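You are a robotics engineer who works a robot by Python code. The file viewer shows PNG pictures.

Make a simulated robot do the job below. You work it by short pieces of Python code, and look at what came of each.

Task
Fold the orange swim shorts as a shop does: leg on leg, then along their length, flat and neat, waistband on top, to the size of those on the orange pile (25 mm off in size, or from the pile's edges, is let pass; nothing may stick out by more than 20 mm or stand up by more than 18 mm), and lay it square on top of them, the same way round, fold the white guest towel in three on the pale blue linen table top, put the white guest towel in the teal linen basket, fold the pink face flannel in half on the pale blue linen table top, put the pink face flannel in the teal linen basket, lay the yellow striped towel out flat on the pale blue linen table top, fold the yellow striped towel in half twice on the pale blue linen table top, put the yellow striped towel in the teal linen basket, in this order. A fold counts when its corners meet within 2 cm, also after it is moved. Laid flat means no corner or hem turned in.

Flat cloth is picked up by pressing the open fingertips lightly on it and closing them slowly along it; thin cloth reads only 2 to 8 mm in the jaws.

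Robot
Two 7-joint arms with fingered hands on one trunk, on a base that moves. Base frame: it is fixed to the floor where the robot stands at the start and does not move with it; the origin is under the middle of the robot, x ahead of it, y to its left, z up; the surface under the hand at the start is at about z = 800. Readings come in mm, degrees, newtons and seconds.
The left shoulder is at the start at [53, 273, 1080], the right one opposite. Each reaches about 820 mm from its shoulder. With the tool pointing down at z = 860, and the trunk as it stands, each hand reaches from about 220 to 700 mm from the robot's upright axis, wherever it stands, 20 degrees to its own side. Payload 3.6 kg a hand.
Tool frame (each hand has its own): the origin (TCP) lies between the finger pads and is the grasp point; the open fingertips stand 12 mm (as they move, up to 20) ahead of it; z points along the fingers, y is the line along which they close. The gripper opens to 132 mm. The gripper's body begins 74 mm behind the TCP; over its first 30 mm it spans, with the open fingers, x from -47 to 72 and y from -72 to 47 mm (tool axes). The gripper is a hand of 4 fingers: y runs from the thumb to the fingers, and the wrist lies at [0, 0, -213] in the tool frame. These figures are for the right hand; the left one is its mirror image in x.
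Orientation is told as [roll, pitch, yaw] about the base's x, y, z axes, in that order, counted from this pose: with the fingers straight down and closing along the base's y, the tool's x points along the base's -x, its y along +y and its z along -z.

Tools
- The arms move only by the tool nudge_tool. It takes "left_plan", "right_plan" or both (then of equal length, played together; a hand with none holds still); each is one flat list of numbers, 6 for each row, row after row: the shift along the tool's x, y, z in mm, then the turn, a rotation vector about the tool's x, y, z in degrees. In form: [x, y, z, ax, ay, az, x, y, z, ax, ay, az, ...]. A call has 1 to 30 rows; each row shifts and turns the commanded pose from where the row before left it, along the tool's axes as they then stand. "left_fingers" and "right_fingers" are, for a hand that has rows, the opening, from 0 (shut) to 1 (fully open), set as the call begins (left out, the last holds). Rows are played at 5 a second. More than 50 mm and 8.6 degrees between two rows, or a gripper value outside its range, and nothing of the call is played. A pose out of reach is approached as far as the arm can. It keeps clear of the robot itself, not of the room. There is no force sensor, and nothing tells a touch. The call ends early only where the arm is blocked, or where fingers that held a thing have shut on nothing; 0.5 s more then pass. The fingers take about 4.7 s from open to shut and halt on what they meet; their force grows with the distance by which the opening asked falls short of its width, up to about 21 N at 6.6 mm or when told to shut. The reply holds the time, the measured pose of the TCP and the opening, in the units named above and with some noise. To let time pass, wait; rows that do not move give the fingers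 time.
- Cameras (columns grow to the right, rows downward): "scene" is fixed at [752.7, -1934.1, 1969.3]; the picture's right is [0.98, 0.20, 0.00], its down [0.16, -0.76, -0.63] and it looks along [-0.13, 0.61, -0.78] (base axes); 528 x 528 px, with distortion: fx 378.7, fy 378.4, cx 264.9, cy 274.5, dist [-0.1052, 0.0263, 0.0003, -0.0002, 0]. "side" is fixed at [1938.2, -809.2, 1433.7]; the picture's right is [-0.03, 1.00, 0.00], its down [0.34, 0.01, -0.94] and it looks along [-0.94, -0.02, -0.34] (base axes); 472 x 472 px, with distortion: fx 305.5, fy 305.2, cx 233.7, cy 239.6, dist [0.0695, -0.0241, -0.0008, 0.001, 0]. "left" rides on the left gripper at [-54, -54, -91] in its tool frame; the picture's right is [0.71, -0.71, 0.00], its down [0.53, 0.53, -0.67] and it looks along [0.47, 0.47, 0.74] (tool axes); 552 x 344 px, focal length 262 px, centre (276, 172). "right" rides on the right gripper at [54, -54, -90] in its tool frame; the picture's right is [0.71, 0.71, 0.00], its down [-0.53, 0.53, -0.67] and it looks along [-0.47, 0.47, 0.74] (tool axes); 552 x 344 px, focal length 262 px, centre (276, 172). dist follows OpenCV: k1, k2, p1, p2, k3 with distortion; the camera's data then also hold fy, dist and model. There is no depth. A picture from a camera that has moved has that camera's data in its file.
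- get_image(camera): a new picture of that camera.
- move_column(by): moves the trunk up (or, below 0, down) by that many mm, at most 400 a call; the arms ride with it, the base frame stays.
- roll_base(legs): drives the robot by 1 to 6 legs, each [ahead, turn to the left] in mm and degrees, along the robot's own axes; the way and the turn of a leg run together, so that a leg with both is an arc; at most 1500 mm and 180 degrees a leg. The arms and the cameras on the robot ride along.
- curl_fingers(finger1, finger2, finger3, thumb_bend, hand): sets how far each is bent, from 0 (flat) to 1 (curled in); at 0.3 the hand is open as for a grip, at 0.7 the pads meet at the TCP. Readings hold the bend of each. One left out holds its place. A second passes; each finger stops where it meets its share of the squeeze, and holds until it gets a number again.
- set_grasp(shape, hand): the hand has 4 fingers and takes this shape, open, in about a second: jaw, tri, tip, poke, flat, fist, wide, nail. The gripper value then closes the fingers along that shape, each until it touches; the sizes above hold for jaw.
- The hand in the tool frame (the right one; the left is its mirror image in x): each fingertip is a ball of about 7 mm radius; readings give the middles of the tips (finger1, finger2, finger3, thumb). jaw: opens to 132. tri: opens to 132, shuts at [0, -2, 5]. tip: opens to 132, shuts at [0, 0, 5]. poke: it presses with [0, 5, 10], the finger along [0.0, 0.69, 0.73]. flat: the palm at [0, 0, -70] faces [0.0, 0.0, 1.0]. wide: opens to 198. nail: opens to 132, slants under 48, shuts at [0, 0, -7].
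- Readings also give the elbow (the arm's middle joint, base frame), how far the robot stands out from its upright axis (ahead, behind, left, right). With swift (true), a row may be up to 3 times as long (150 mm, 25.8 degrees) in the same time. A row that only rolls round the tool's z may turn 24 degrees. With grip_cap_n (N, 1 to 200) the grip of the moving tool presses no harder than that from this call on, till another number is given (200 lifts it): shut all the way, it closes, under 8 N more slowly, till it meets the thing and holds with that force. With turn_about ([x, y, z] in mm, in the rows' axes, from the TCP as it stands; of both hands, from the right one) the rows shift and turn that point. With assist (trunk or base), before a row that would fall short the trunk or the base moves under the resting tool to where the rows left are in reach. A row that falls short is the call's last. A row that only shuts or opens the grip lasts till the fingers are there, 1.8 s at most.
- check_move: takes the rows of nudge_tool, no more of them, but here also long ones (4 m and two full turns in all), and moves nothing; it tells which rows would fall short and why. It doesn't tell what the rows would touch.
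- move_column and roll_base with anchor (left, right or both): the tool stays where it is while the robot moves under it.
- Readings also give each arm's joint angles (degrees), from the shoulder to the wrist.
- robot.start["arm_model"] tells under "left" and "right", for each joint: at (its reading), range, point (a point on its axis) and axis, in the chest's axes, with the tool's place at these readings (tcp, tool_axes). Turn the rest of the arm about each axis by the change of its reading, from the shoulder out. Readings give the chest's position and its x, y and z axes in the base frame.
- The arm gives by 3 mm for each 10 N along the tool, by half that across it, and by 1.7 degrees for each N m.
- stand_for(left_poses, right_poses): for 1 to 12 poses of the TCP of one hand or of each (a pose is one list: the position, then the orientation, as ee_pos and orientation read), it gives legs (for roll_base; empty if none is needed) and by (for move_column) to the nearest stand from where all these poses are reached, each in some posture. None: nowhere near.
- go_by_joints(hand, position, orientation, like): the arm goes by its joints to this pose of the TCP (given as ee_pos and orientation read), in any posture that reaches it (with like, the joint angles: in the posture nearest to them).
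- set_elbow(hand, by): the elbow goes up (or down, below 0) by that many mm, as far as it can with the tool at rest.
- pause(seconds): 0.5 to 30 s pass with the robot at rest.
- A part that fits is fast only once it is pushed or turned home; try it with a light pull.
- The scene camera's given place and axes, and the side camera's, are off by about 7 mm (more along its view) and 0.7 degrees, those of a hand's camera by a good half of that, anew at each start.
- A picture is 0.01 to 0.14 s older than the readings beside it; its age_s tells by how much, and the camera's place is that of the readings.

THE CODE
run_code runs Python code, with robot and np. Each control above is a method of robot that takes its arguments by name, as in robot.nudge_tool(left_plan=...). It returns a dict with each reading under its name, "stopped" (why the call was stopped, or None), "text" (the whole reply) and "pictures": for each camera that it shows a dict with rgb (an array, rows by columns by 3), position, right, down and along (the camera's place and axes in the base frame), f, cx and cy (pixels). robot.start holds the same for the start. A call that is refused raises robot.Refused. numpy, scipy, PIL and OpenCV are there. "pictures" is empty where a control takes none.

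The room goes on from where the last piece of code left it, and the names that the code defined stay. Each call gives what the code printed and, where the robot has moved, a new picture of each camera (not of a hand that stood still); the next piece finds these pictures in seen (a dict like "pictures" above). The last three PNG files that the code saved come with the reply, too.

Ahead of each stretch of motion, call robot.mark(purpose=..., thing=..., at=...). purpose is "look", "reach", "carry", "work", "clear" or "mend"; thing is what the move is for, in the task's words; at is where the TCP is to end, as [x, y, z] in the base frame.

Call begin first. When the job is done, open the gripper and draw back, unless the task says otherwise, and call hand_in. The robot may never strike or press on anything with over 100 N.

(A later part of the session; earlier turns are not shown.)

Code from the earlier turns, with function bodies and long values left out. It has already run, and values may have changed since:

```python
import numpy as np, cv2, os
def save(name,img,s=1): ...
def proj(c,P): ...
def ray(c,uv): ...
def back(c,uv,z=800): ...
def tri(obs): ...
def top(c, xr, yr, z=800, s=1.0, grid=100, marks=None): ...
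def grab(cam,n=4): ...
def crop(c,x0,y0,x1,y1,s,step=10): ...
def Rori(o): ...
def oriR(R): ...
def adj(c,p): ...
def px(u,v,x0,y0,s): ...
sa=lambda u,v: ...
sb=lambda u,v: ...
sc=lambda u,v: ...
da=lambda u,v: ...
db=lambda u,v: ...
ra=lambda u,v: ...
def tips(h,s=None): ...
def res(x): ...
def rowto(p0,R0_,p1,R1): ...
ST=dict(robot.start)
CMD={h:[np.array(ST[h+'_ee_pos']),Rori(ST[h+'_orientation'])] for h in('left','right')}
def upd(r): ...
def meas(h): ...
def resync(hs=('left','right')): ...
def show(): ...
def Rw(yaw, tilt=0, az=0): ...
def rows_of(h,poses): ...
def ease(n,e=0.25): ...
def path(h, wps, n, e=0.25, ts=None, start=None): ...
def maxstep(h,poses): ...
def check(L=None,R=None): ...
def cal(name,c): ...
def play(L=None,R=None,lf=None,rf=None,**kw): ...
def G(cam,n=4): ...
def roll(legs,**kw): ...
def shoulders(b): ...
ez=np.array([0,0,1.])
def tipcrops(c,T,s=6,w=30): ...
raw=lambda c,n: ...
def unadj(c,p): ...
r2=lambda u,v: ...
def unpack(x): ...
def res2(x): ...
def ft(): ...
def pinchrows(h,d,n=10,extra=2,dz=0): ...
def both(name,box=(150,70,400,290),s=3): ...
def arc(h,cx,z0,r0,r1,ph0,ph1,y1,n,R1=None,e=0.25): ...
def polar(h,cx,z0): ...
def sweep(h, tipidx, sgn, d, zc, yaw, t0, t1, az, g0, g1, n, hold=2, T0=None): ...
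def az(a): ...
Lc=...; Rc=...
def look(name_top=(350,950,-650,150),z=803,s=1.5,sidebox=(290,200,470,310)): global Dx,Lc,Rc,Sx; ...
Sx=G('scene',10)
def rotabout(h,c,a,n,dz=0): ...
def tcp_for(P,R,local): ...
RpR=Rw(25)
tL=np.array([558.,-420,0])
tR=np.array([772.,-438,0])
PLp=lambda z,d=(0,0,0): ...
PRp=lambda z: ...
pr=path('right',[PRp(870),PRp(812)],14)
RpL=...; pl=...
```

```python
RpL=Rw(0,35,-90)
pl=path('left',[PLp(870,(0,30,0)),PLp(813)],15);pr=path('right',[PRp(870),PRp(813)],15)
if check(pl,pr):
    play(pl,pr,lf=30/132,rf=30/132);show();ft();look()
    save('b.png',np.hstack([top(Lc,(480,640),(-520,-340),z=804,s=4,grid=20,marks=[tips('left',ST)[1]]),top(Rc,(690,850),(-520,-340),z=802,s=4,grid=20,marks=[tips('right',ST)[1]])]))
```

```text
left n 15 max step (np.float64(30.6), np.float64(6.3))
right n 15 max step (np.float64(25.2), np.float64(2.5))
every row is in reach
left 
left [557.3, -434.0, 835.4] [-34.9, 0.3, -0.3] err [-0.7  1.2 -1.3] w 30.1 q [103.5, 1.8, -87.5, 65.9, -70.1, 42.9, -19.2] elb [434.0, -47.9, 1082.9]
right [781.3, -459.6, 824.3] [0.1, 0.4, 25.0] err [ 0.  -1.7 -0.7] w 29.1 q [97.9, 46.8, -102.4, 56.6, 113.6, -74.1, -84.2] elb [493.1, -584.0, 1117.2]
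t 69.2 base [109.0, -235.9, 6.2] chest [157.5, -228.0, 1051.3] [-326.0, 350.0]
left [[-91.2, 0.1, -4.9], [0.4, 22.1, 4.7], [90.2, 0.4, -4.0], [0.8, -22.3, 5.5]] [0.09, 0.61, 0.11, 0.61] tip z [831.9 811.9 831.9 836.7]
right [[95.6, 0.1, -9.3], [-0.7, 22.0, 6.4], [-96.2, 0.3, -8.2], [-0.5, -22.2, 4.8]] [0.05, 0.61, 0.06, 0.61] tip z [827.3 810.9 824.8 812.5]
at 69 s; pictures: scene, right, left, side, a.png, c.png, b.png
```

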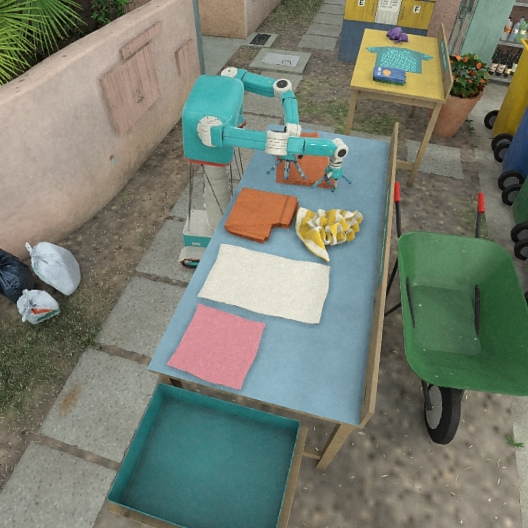

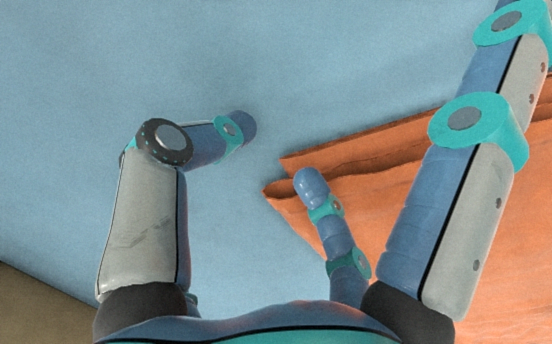

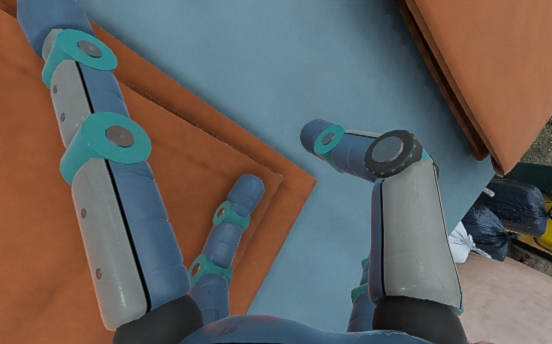

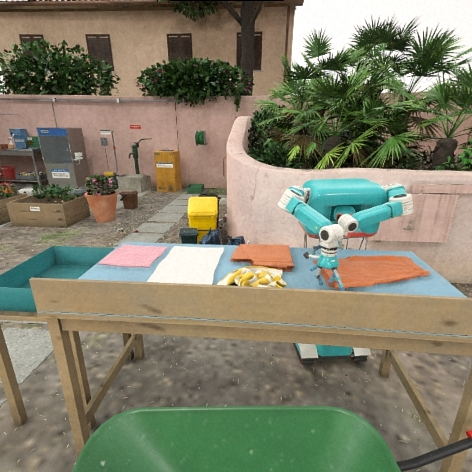

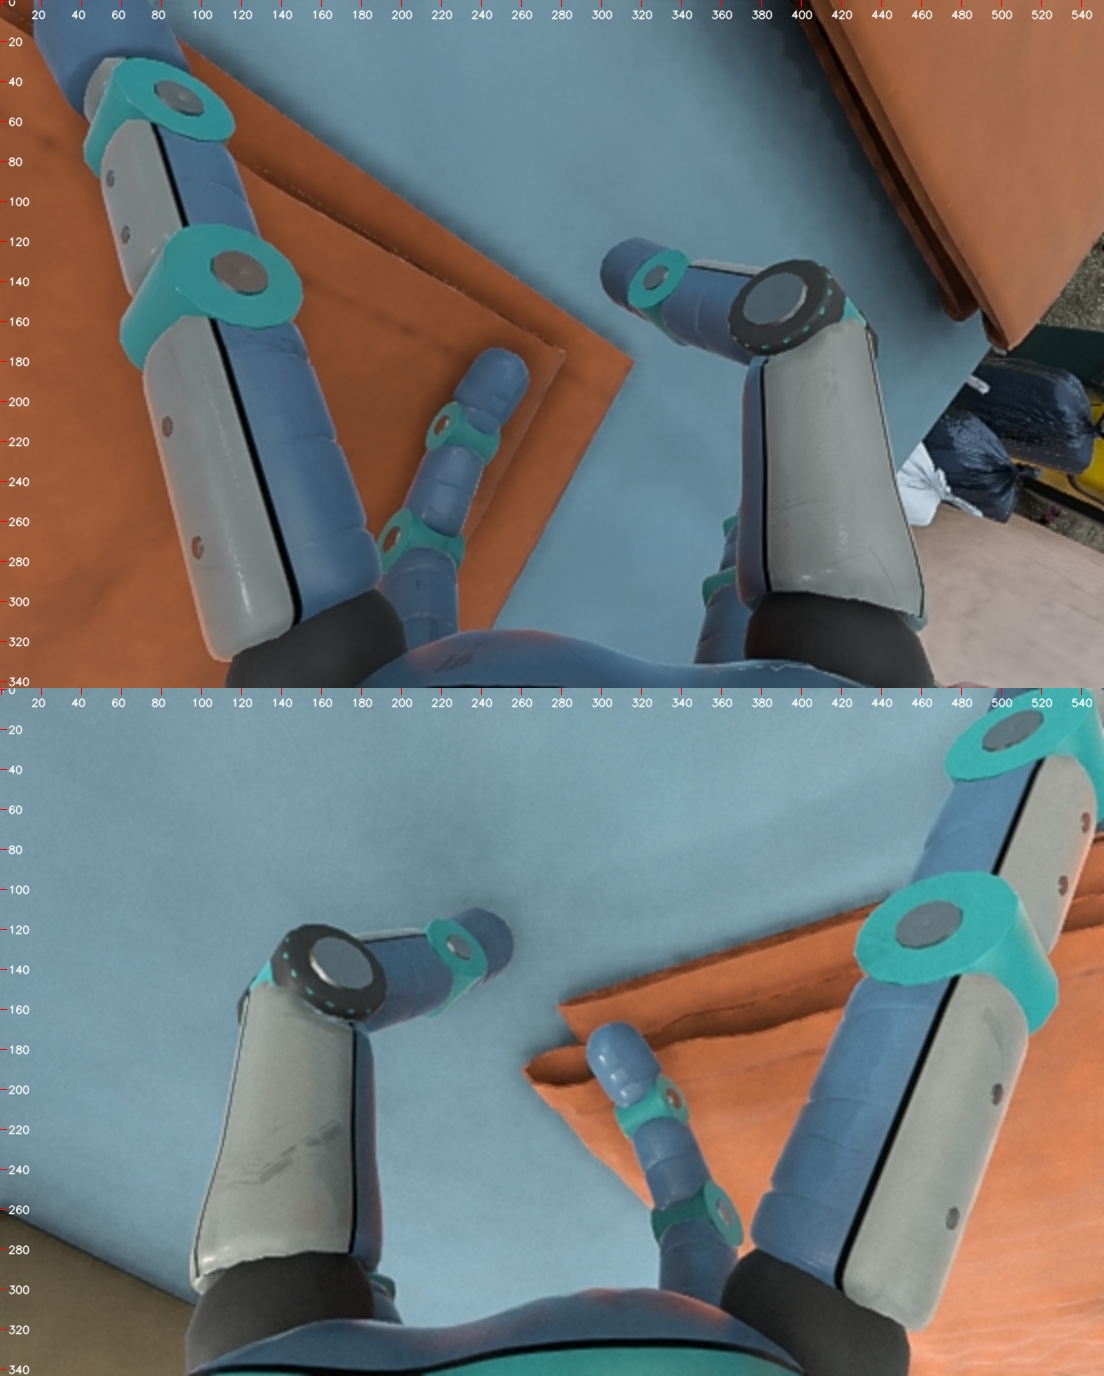

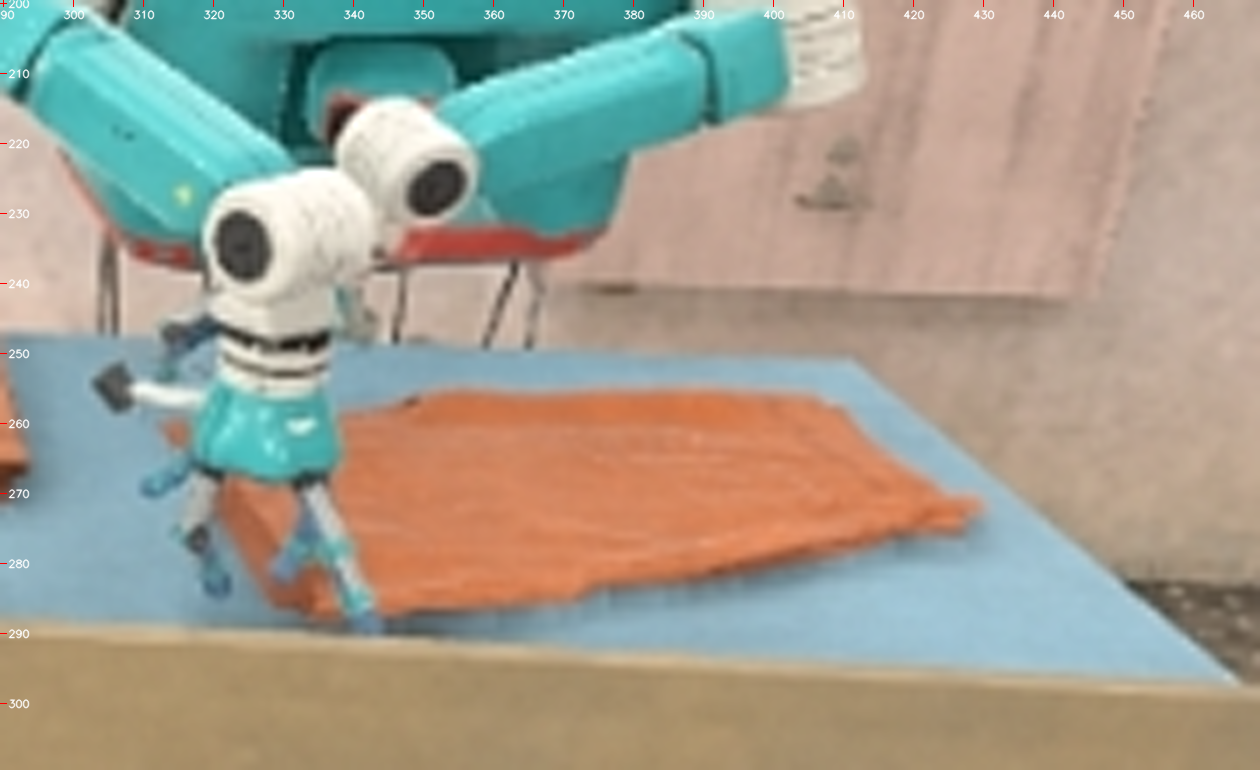

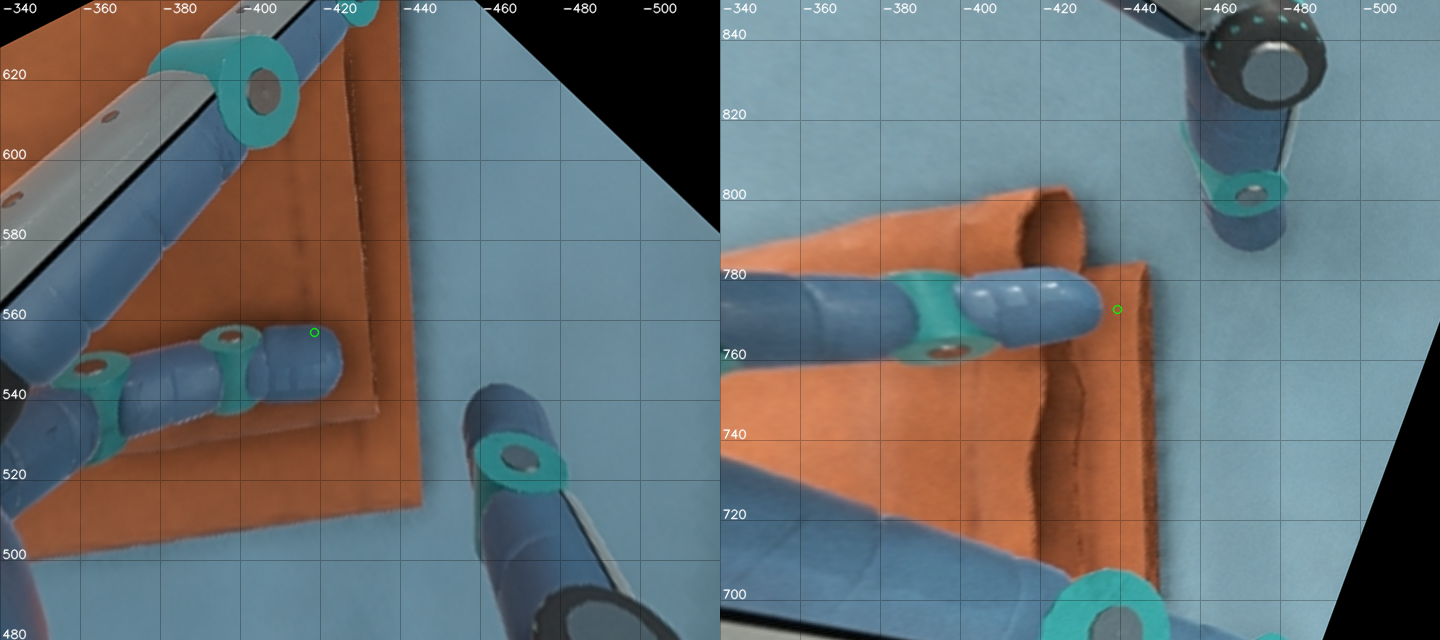

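```python
play(path('left',[PLp(802.5)],3),path('right',[PRp(799.5)],3));show();ft()
```

```text
left [557.5, -434.3, 825.5] [-34.9, 0.3, -0.3] err [-0.5  0.9 -0.7] w 30.1 q [100.8, 1.1, -85.5, 65.2, -74.1, 44.2, -18.6] elb [434.0, -48.1, 1068.0]
right [781.9, -458.7, 813.2] [0.1, 0.1, 25.2] err [ 0.6 -0.8  1.7] w 29.7 q [97.9, 46.0, -104.8, 56.2, 115.1, -72.0, -84.8] elb [495.0, -580.1, 1114.0]
t 70.3 base [109.0, -235.9, 6.2] chest [157.2, -227.7, 1050.4] [-326.0, 350.0]
left [[-91.2, 0.1, -4.9], [-0.1, 21.2, 4.8], [90.2, 0.4, -4.0], [0.8, -22.3, 5.5]] [0.09, 0.62, 0.11, 0.61] tip z [822.  802.4 822.  826.8]
right [[95.6, 0.1, -9.3], [-0.4, 20.6, 4.6], [-96.2, 0.3, -8.2], [-0.5, -22.2, 4.8]] [0.05, 0.62, 0.06, 0.61] tip z [815.7 801.6 814.2 801.4]
at 70 s; pictures: scene, right, left, side
```

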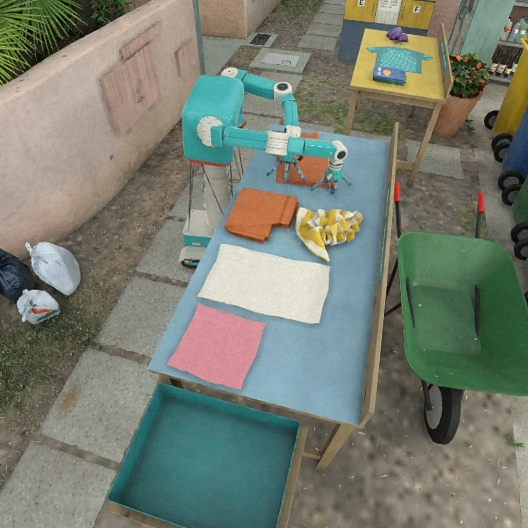

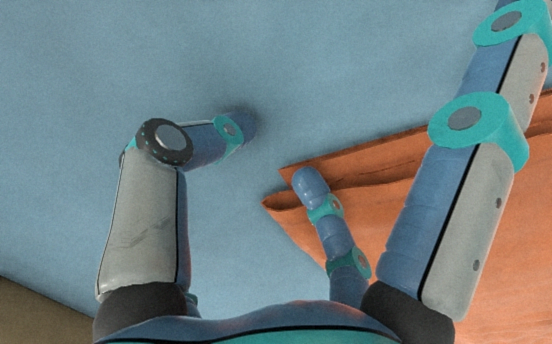

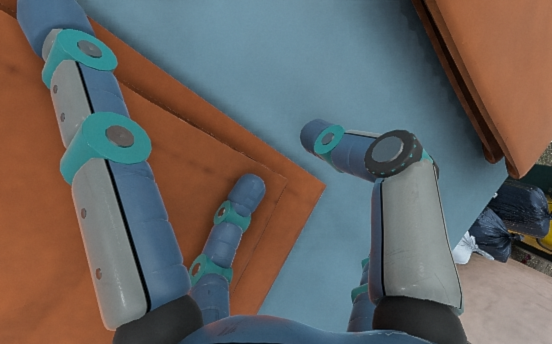

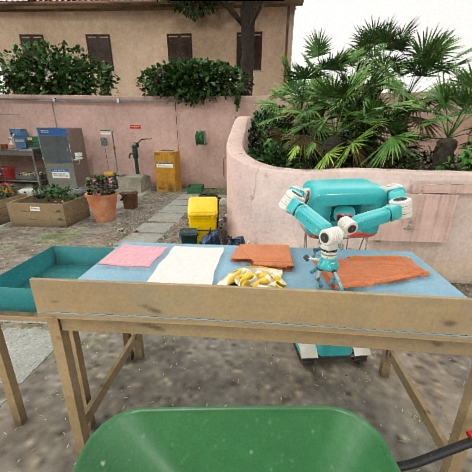

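```python
play(path('left',[PLp(802.3,(-23,-8,0))],6),None);show();ft();look()
save('b.png',np.hstack([top(Lc,(480,640),(-520,-340),z=804,s=4,grid=20,marks=[tips('left',ST)[1]]),top(Rc,(690,850),(-520,-340),z=802,s=4,grid=20,marks=[tips('right',ST)[1]])]))
```

```text
left [534.0, -440.9, 825.7] [-35.0, 0.2, -0.4] err [-1.   2.3 -0.3] w 28.3 q [100.2, 1.1, -84.3, 70.1, -80.2, 44.0, -11.7] elb [433.8, -47.1, 1066.0]
right [781.7, -458.8, 813.7] [0.1, 0.1, 25.2] err [ 0.4 -0.9  2.2] w 28.8 q [97.9, 46.1, -104.8, 56.3, 115.1, -72.0, -84.8] elb [495.0, -580.1, 1114.0]
t 72.0 base [109.0, -235.9, 6.2] chest [157.1, -227.8, 1051.1] [-326.0, 350.0]
left [[-91.2, 0.1, -4.9], [-1.1, 20.2, 5.6], [90.2, 0.4, -4.0], [0.8, -22.3, 5.5]] [0.09, 0.62, 0.11, 0.61] tip z [822.3 802.5 822.1 827. ]
right [[95.6, 0.1, -9.3], [-0.4, 20.6, 4.6], [-96.2, 0.3, -8.2], [-0.5, -22.2, 4.8]] [0.05, 0.61, 0.06, 0.61] tip z [816.2 802.1 814.7 801.9]
at 72 s; pictures: scene, left, side, a.png, c.png, b.png
```

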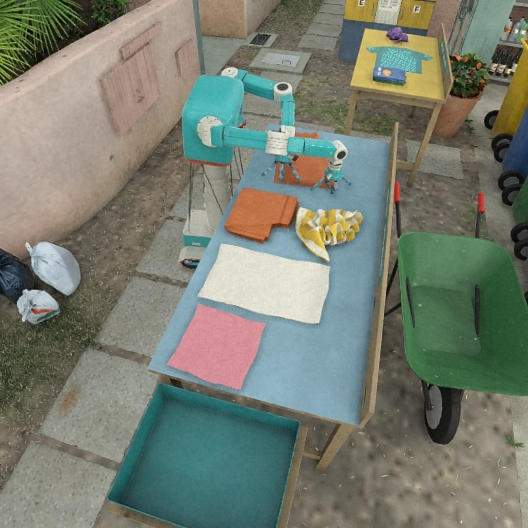

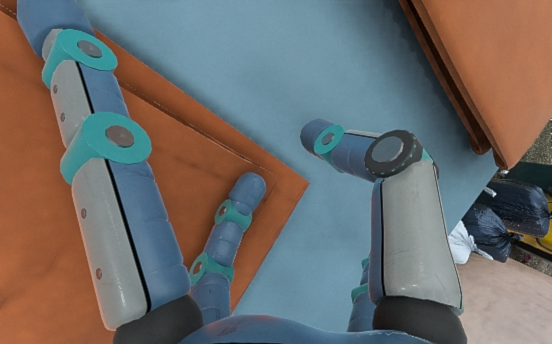

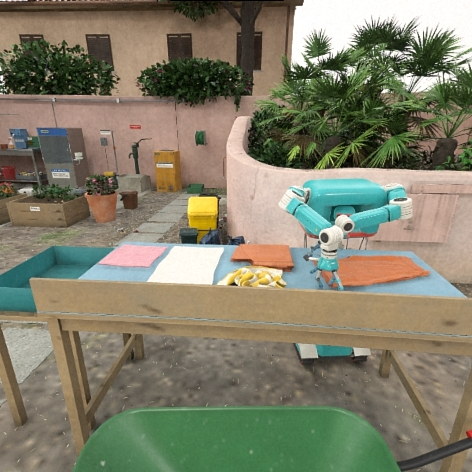

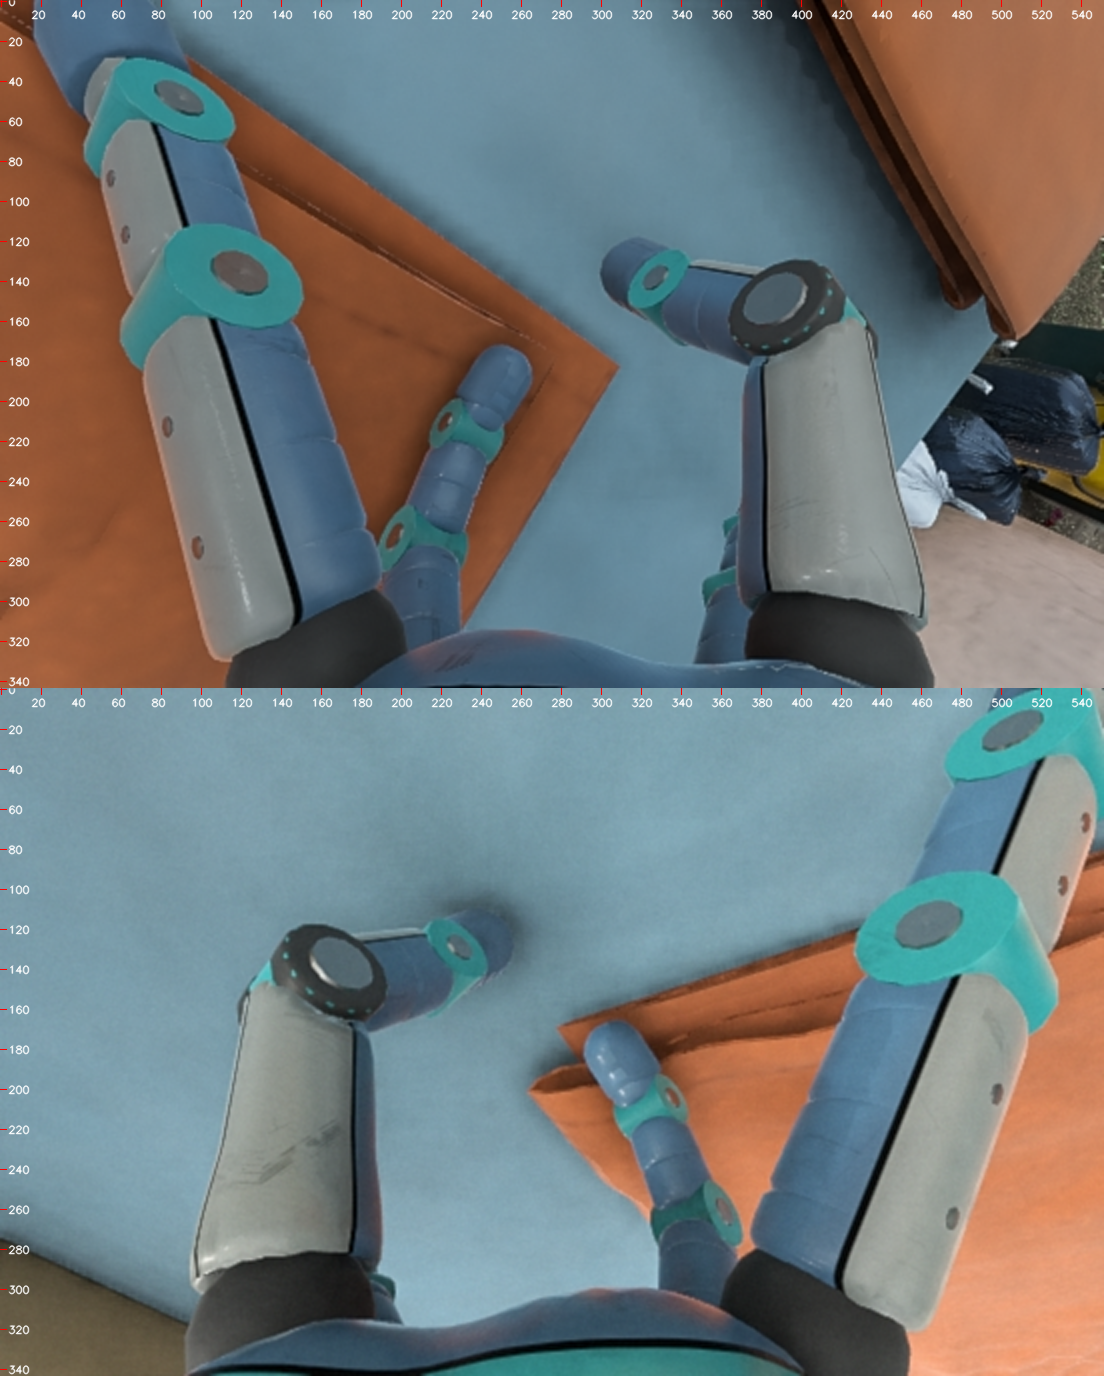

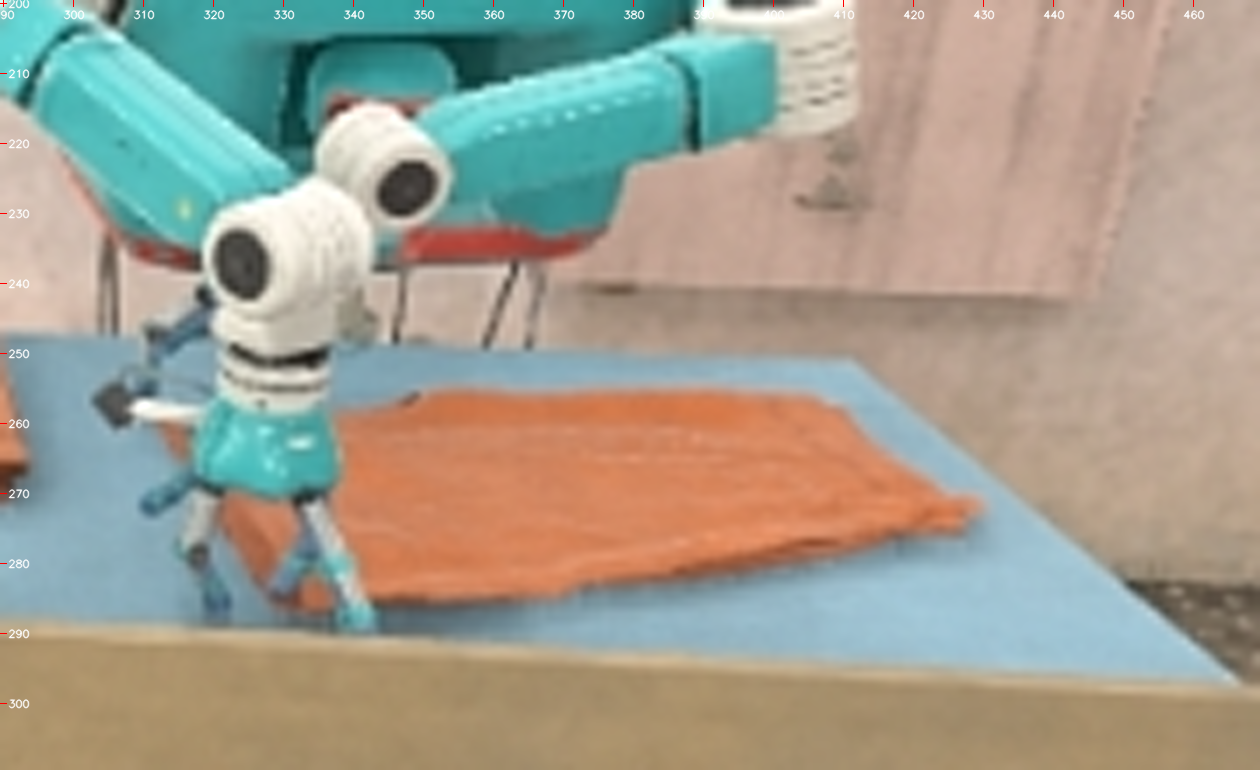

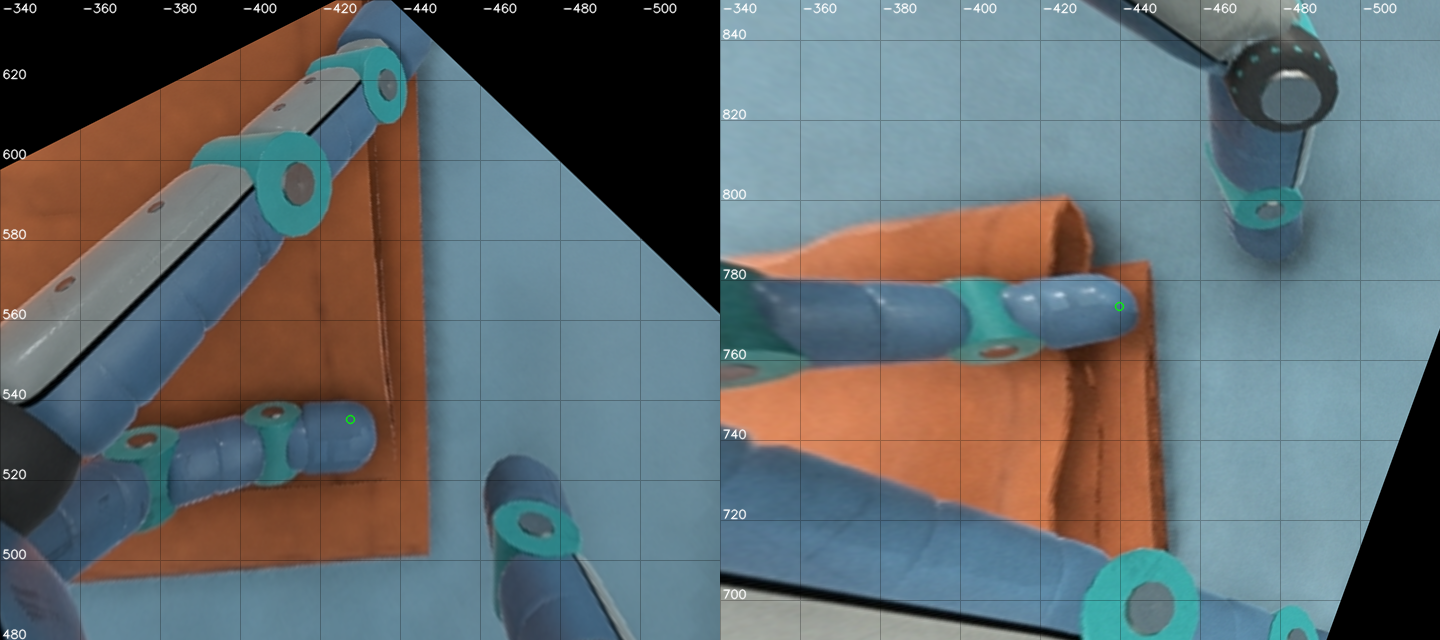

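```python
play(path('left',[PLp(802.3,(-43,-14,0))],5),None);show();ft();look()
save('b.png',np.hstack([top(Lc,(460,620),(-520,-340),z=804,s=4,grid=20,marks=[tips('left',ST)[1]]),top(Rc,(690,850),(-520,-340),z=802,s=4,grid=20,marks=[tips('right',ST)[1]])]))
```

```text
left [514.3, -446.5, 825.8] [-35.0, 0.1, -0.4] err [-0.7  2.7 -0.2] w 30.1 q [99.7, 0.7, -83.9, 73.5, -84.9, 43.9, -6.2] elb [433.1, -47.8, 1065.1]
right [781.8, -459.1, 814.3] [0.1, 0.1, 25.1] err [ 0.5 -1.2  2.8] w 29.7 q [97.6, 45.9, -104.8, 56.0, 115.1, -71.8, -84.9] elb [495.1, -580.0, 1115.0]
t 73.5 base [109.0, -235.9, 6.2] chest [156.7, -227.8, 1053.3] [-326.0, 350.0]
left [[-91.2, 0.1, -4.9], [-0.7, 21.5, 5.5], [90.2, 0.4, -4.0], [0.8, -22.3, 5.5]] [0.09, 0.61, 0.11, 0.61] tip z [822.6 802.  822.  827.1]
right [[95.6, 0.1, -9.3], [0.1, 23.0, 6.0], [-96.2, 0.3, -8.2], [-0.5, -22.2, 4.8]] [0.05, 0.6, 0.06, 0.61] tip z [816.8 801.3 815.3 802.5]
at 73 s; pictures: scene, left, side, a.png, c.png, b.png
```

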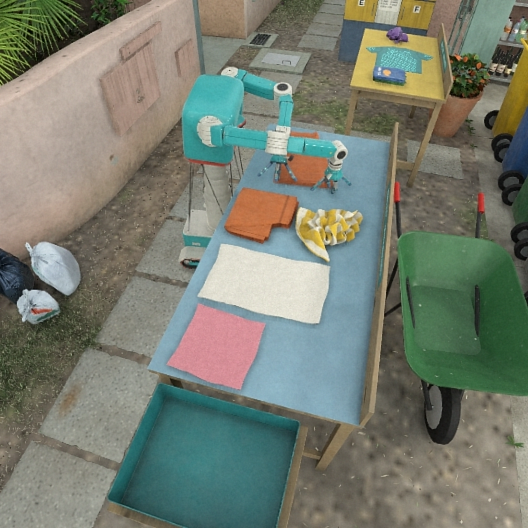

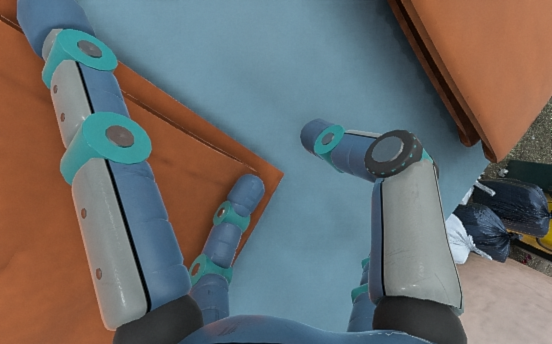

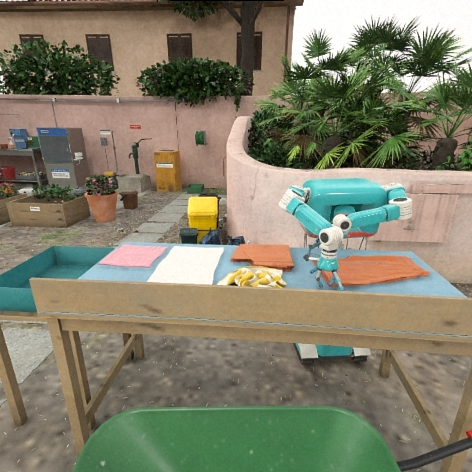

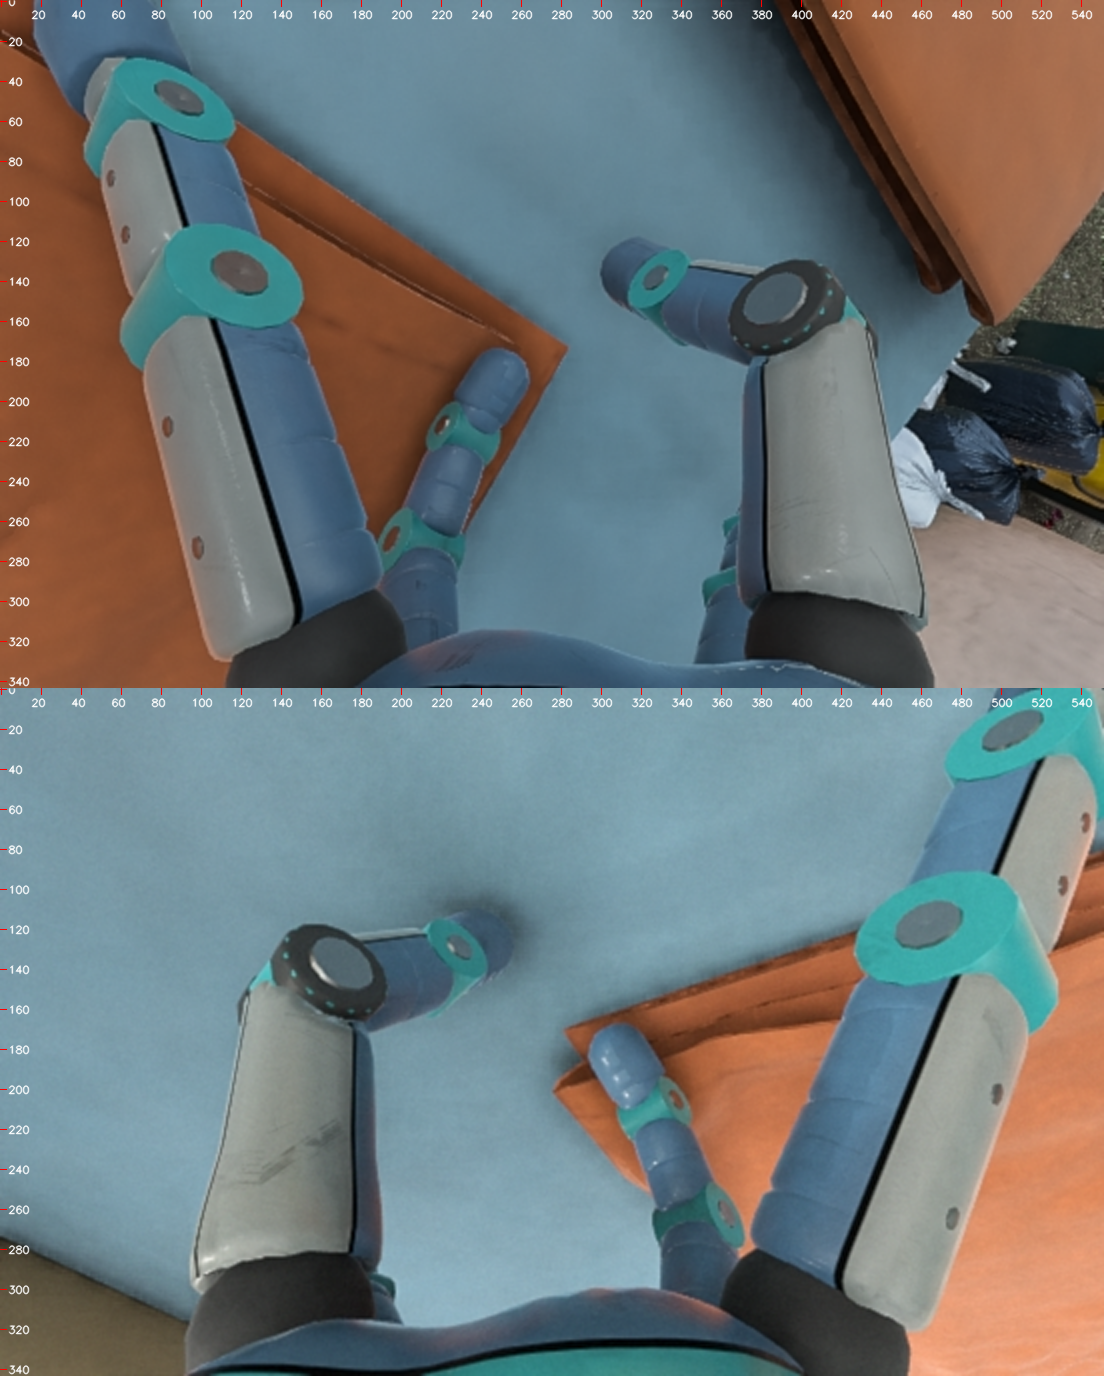

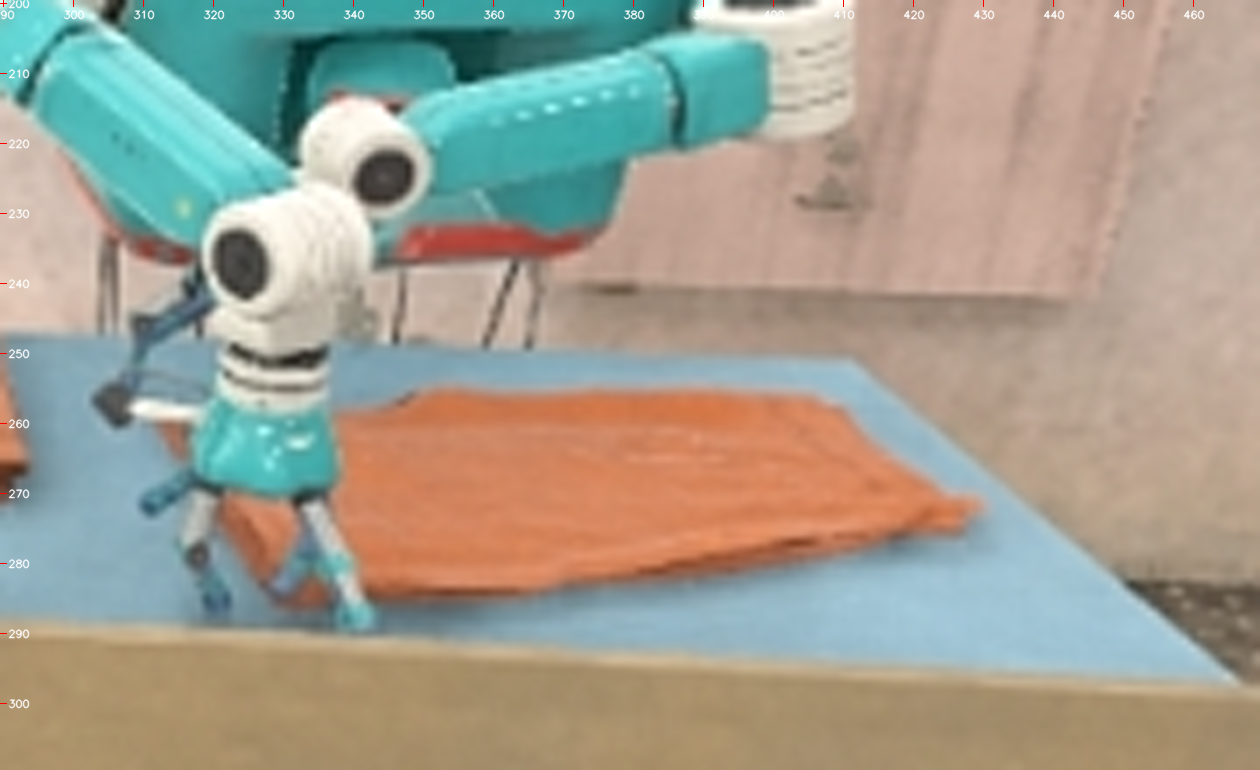

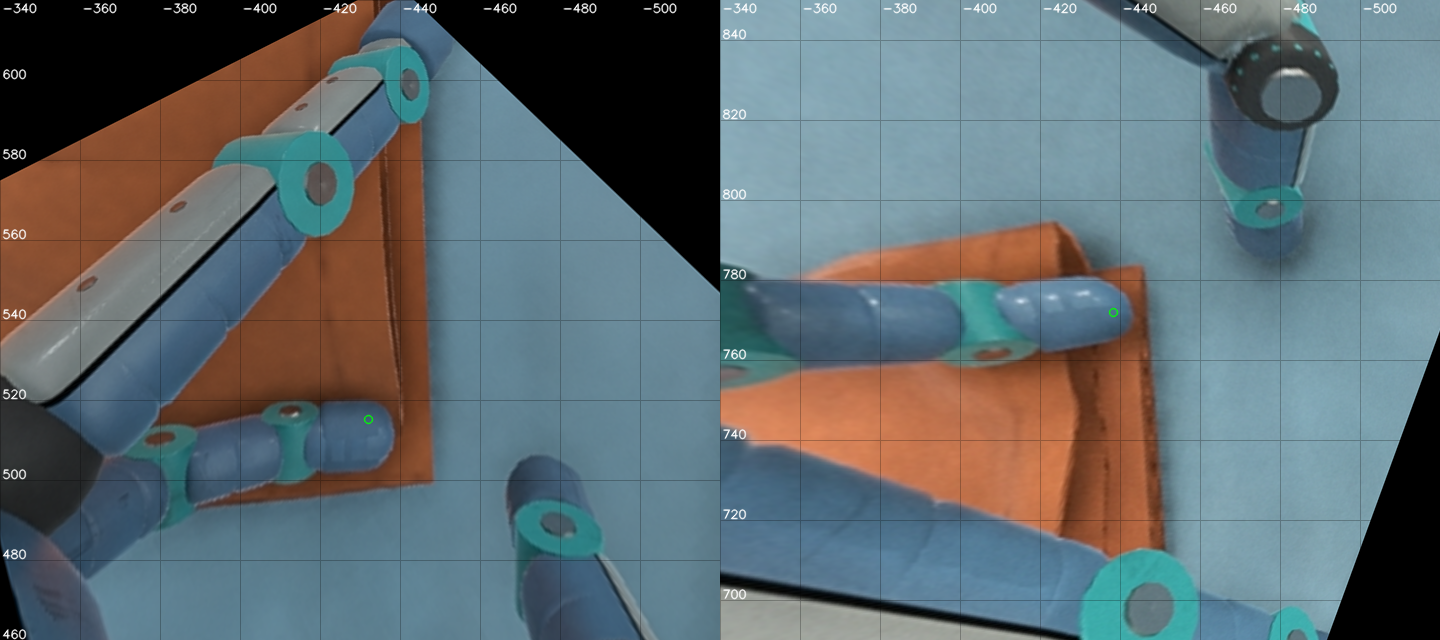

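```python
pl=path('left',[PLp(802.3,(-48,-15,0)),PLp(840,(-48,-12,0)),([600,-150,930],Rw(0,10,-90)),([668,20,860],Rw(0))],20,ts=[1,2.5,7,11],e=0.15)
hold=[tuple(CMD['right'])]*4
pr=hold+path('right',[PRp(850),([745,-375,850],Rw(15))],16)
if check(pl,pr):
    play(pl,pr);show();look()
    save('b.png',np.hstack([top(Lc,(570,730),(-90,90),z=804,s=4,grid=20,marks=[tips('left',ST)[1]]),top(Rc,(670,830),(-480,-230),z=804,s=4,grid=20,marks=[tips('right',ST)[1]])]))
```

```text
left n 20 max step (np.float64(55.6), np.float64(3.3))
right n 20 max step (np.float64(14.6), np.float64(1.1))
every row is in reach
left 
Traceback (most recent call last):
  File "code39", line 6, in <module>
    play(pl,pr);show();look()
    ~~~~^^^^^^^
  File "code8", line 72, in play
    r=upd(robot.nudge_tool(**a))
          ~~~~~~~~~~~~~~~~^^^^^
Refused: row 9 steps farther than a row can; nothing moved
at 73 s; pictures: scene, side
```

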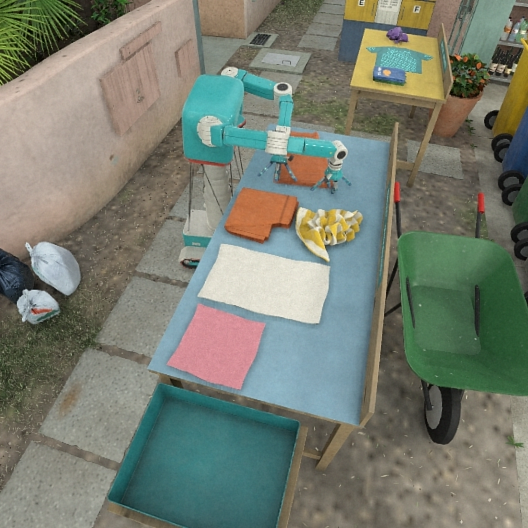

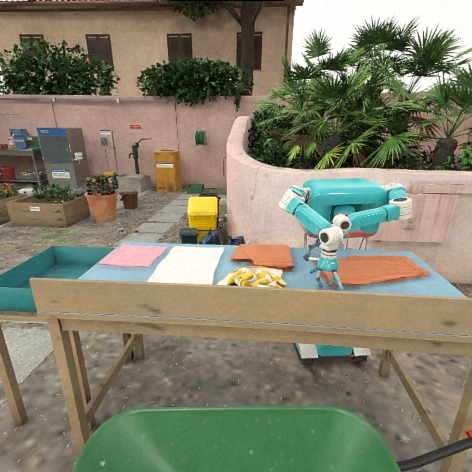

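```python
show()
def check(L=None,R=None):
    kw={};ok=True
    for h,ps in(('left',L),('right',R)):
        if ps is not None:
            k=max(1,-(-len(ps)//30));ps2=ps[::-1][::k][::-1]
            kw[h+'_plan']=rows_of(h,ps2);m=maxstep(h,ps);print(h,'n',len(ps),'max step',float(m[0]),float(m[1]))
            if m[0]>49.5 or m[1]>8.5:ok=False;print('STEP TOO LONG')
    t=robot.check_move(**kw)['text'];print(t.split('\n')[0]);return ok and 'short' not in t
pl=path('left',[PLp(802.3,(-48,-15,0)),PLp(840,(-48,-12,0)),([600,-150,920],Rw(0,10,-90)),([668,20,860],Rw(0))],24,ts=[1,2.5,8,12],e=0.15)
hold=[tuple(CMD['right'])]*5
pr=hold+path('right',[PRp(845),([745,-375,850],Rw(15))],19)
if check(pl,pr):
    play(pl,pr);show();look()
    save('b.png',np.hstack([top(Lc,(570,730),(-90,90),z=804,s=4,grid=20,marks=[tips('left',ST)[1]]),top(Rc,(670,830),(-480,-230),z=804,s=4,grid=20,marks=[tips('right',ST)[1]])]))
```

```text
left [514.3, -446.5, 825.8] [-35.0, 0.1, -0.4] err [-0.7  2.7 -0.2] w 30.1 q [99.7, 0.7, -83.9, 73.5, -84.9, 43.9, -6.2] elb [433.1, -47.8, 1065.1]
right [781.8, -459.1, 814.3] [0.1, 0.1, 25.1] err [ 0.5 -1.2  2.8] w 29.7 q [97.6, 45.9, -104.8, 56.0, 115.1, -71.8, -84.9] elb [495.1, -580.0, 1115.0]
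t 73.5 base [109.0, -235.9, 6.2] chest [156.7, -227.8, 1053.3] [-326.0, 350.0]
left n 24 max step 40.7 2.5
right n 24 max step 12.3 0.9
every row is in reach
left [667.3, 21.4, 859.8] [0.2, -0.1, -0.2] err [-0.7  1.4 -0.2] w 30.5 q [95.3, 47.7, -83.7, 79.6, -81.1, 82.5, -45.7] elb [407.0, 196.0, 1115.9]
right [744.6, -376.6, 849.6] [-0.1, 0.3, 15.1] err [-0.4 -1.6 -0.4] w 30.1 q [104.8, 43.4, -104.8, 67.5, 115.0, -72.5, -60.4] elb [492.9, -556.1, 1149.1]
t 79.3 base [109.0, -235.9, 6.2] chest [157.2, -228.0, 1053.2] [-326.0, 350.0]
at 79 s; pictures: scene, right, left, side, a.png, c.png, b.png
```

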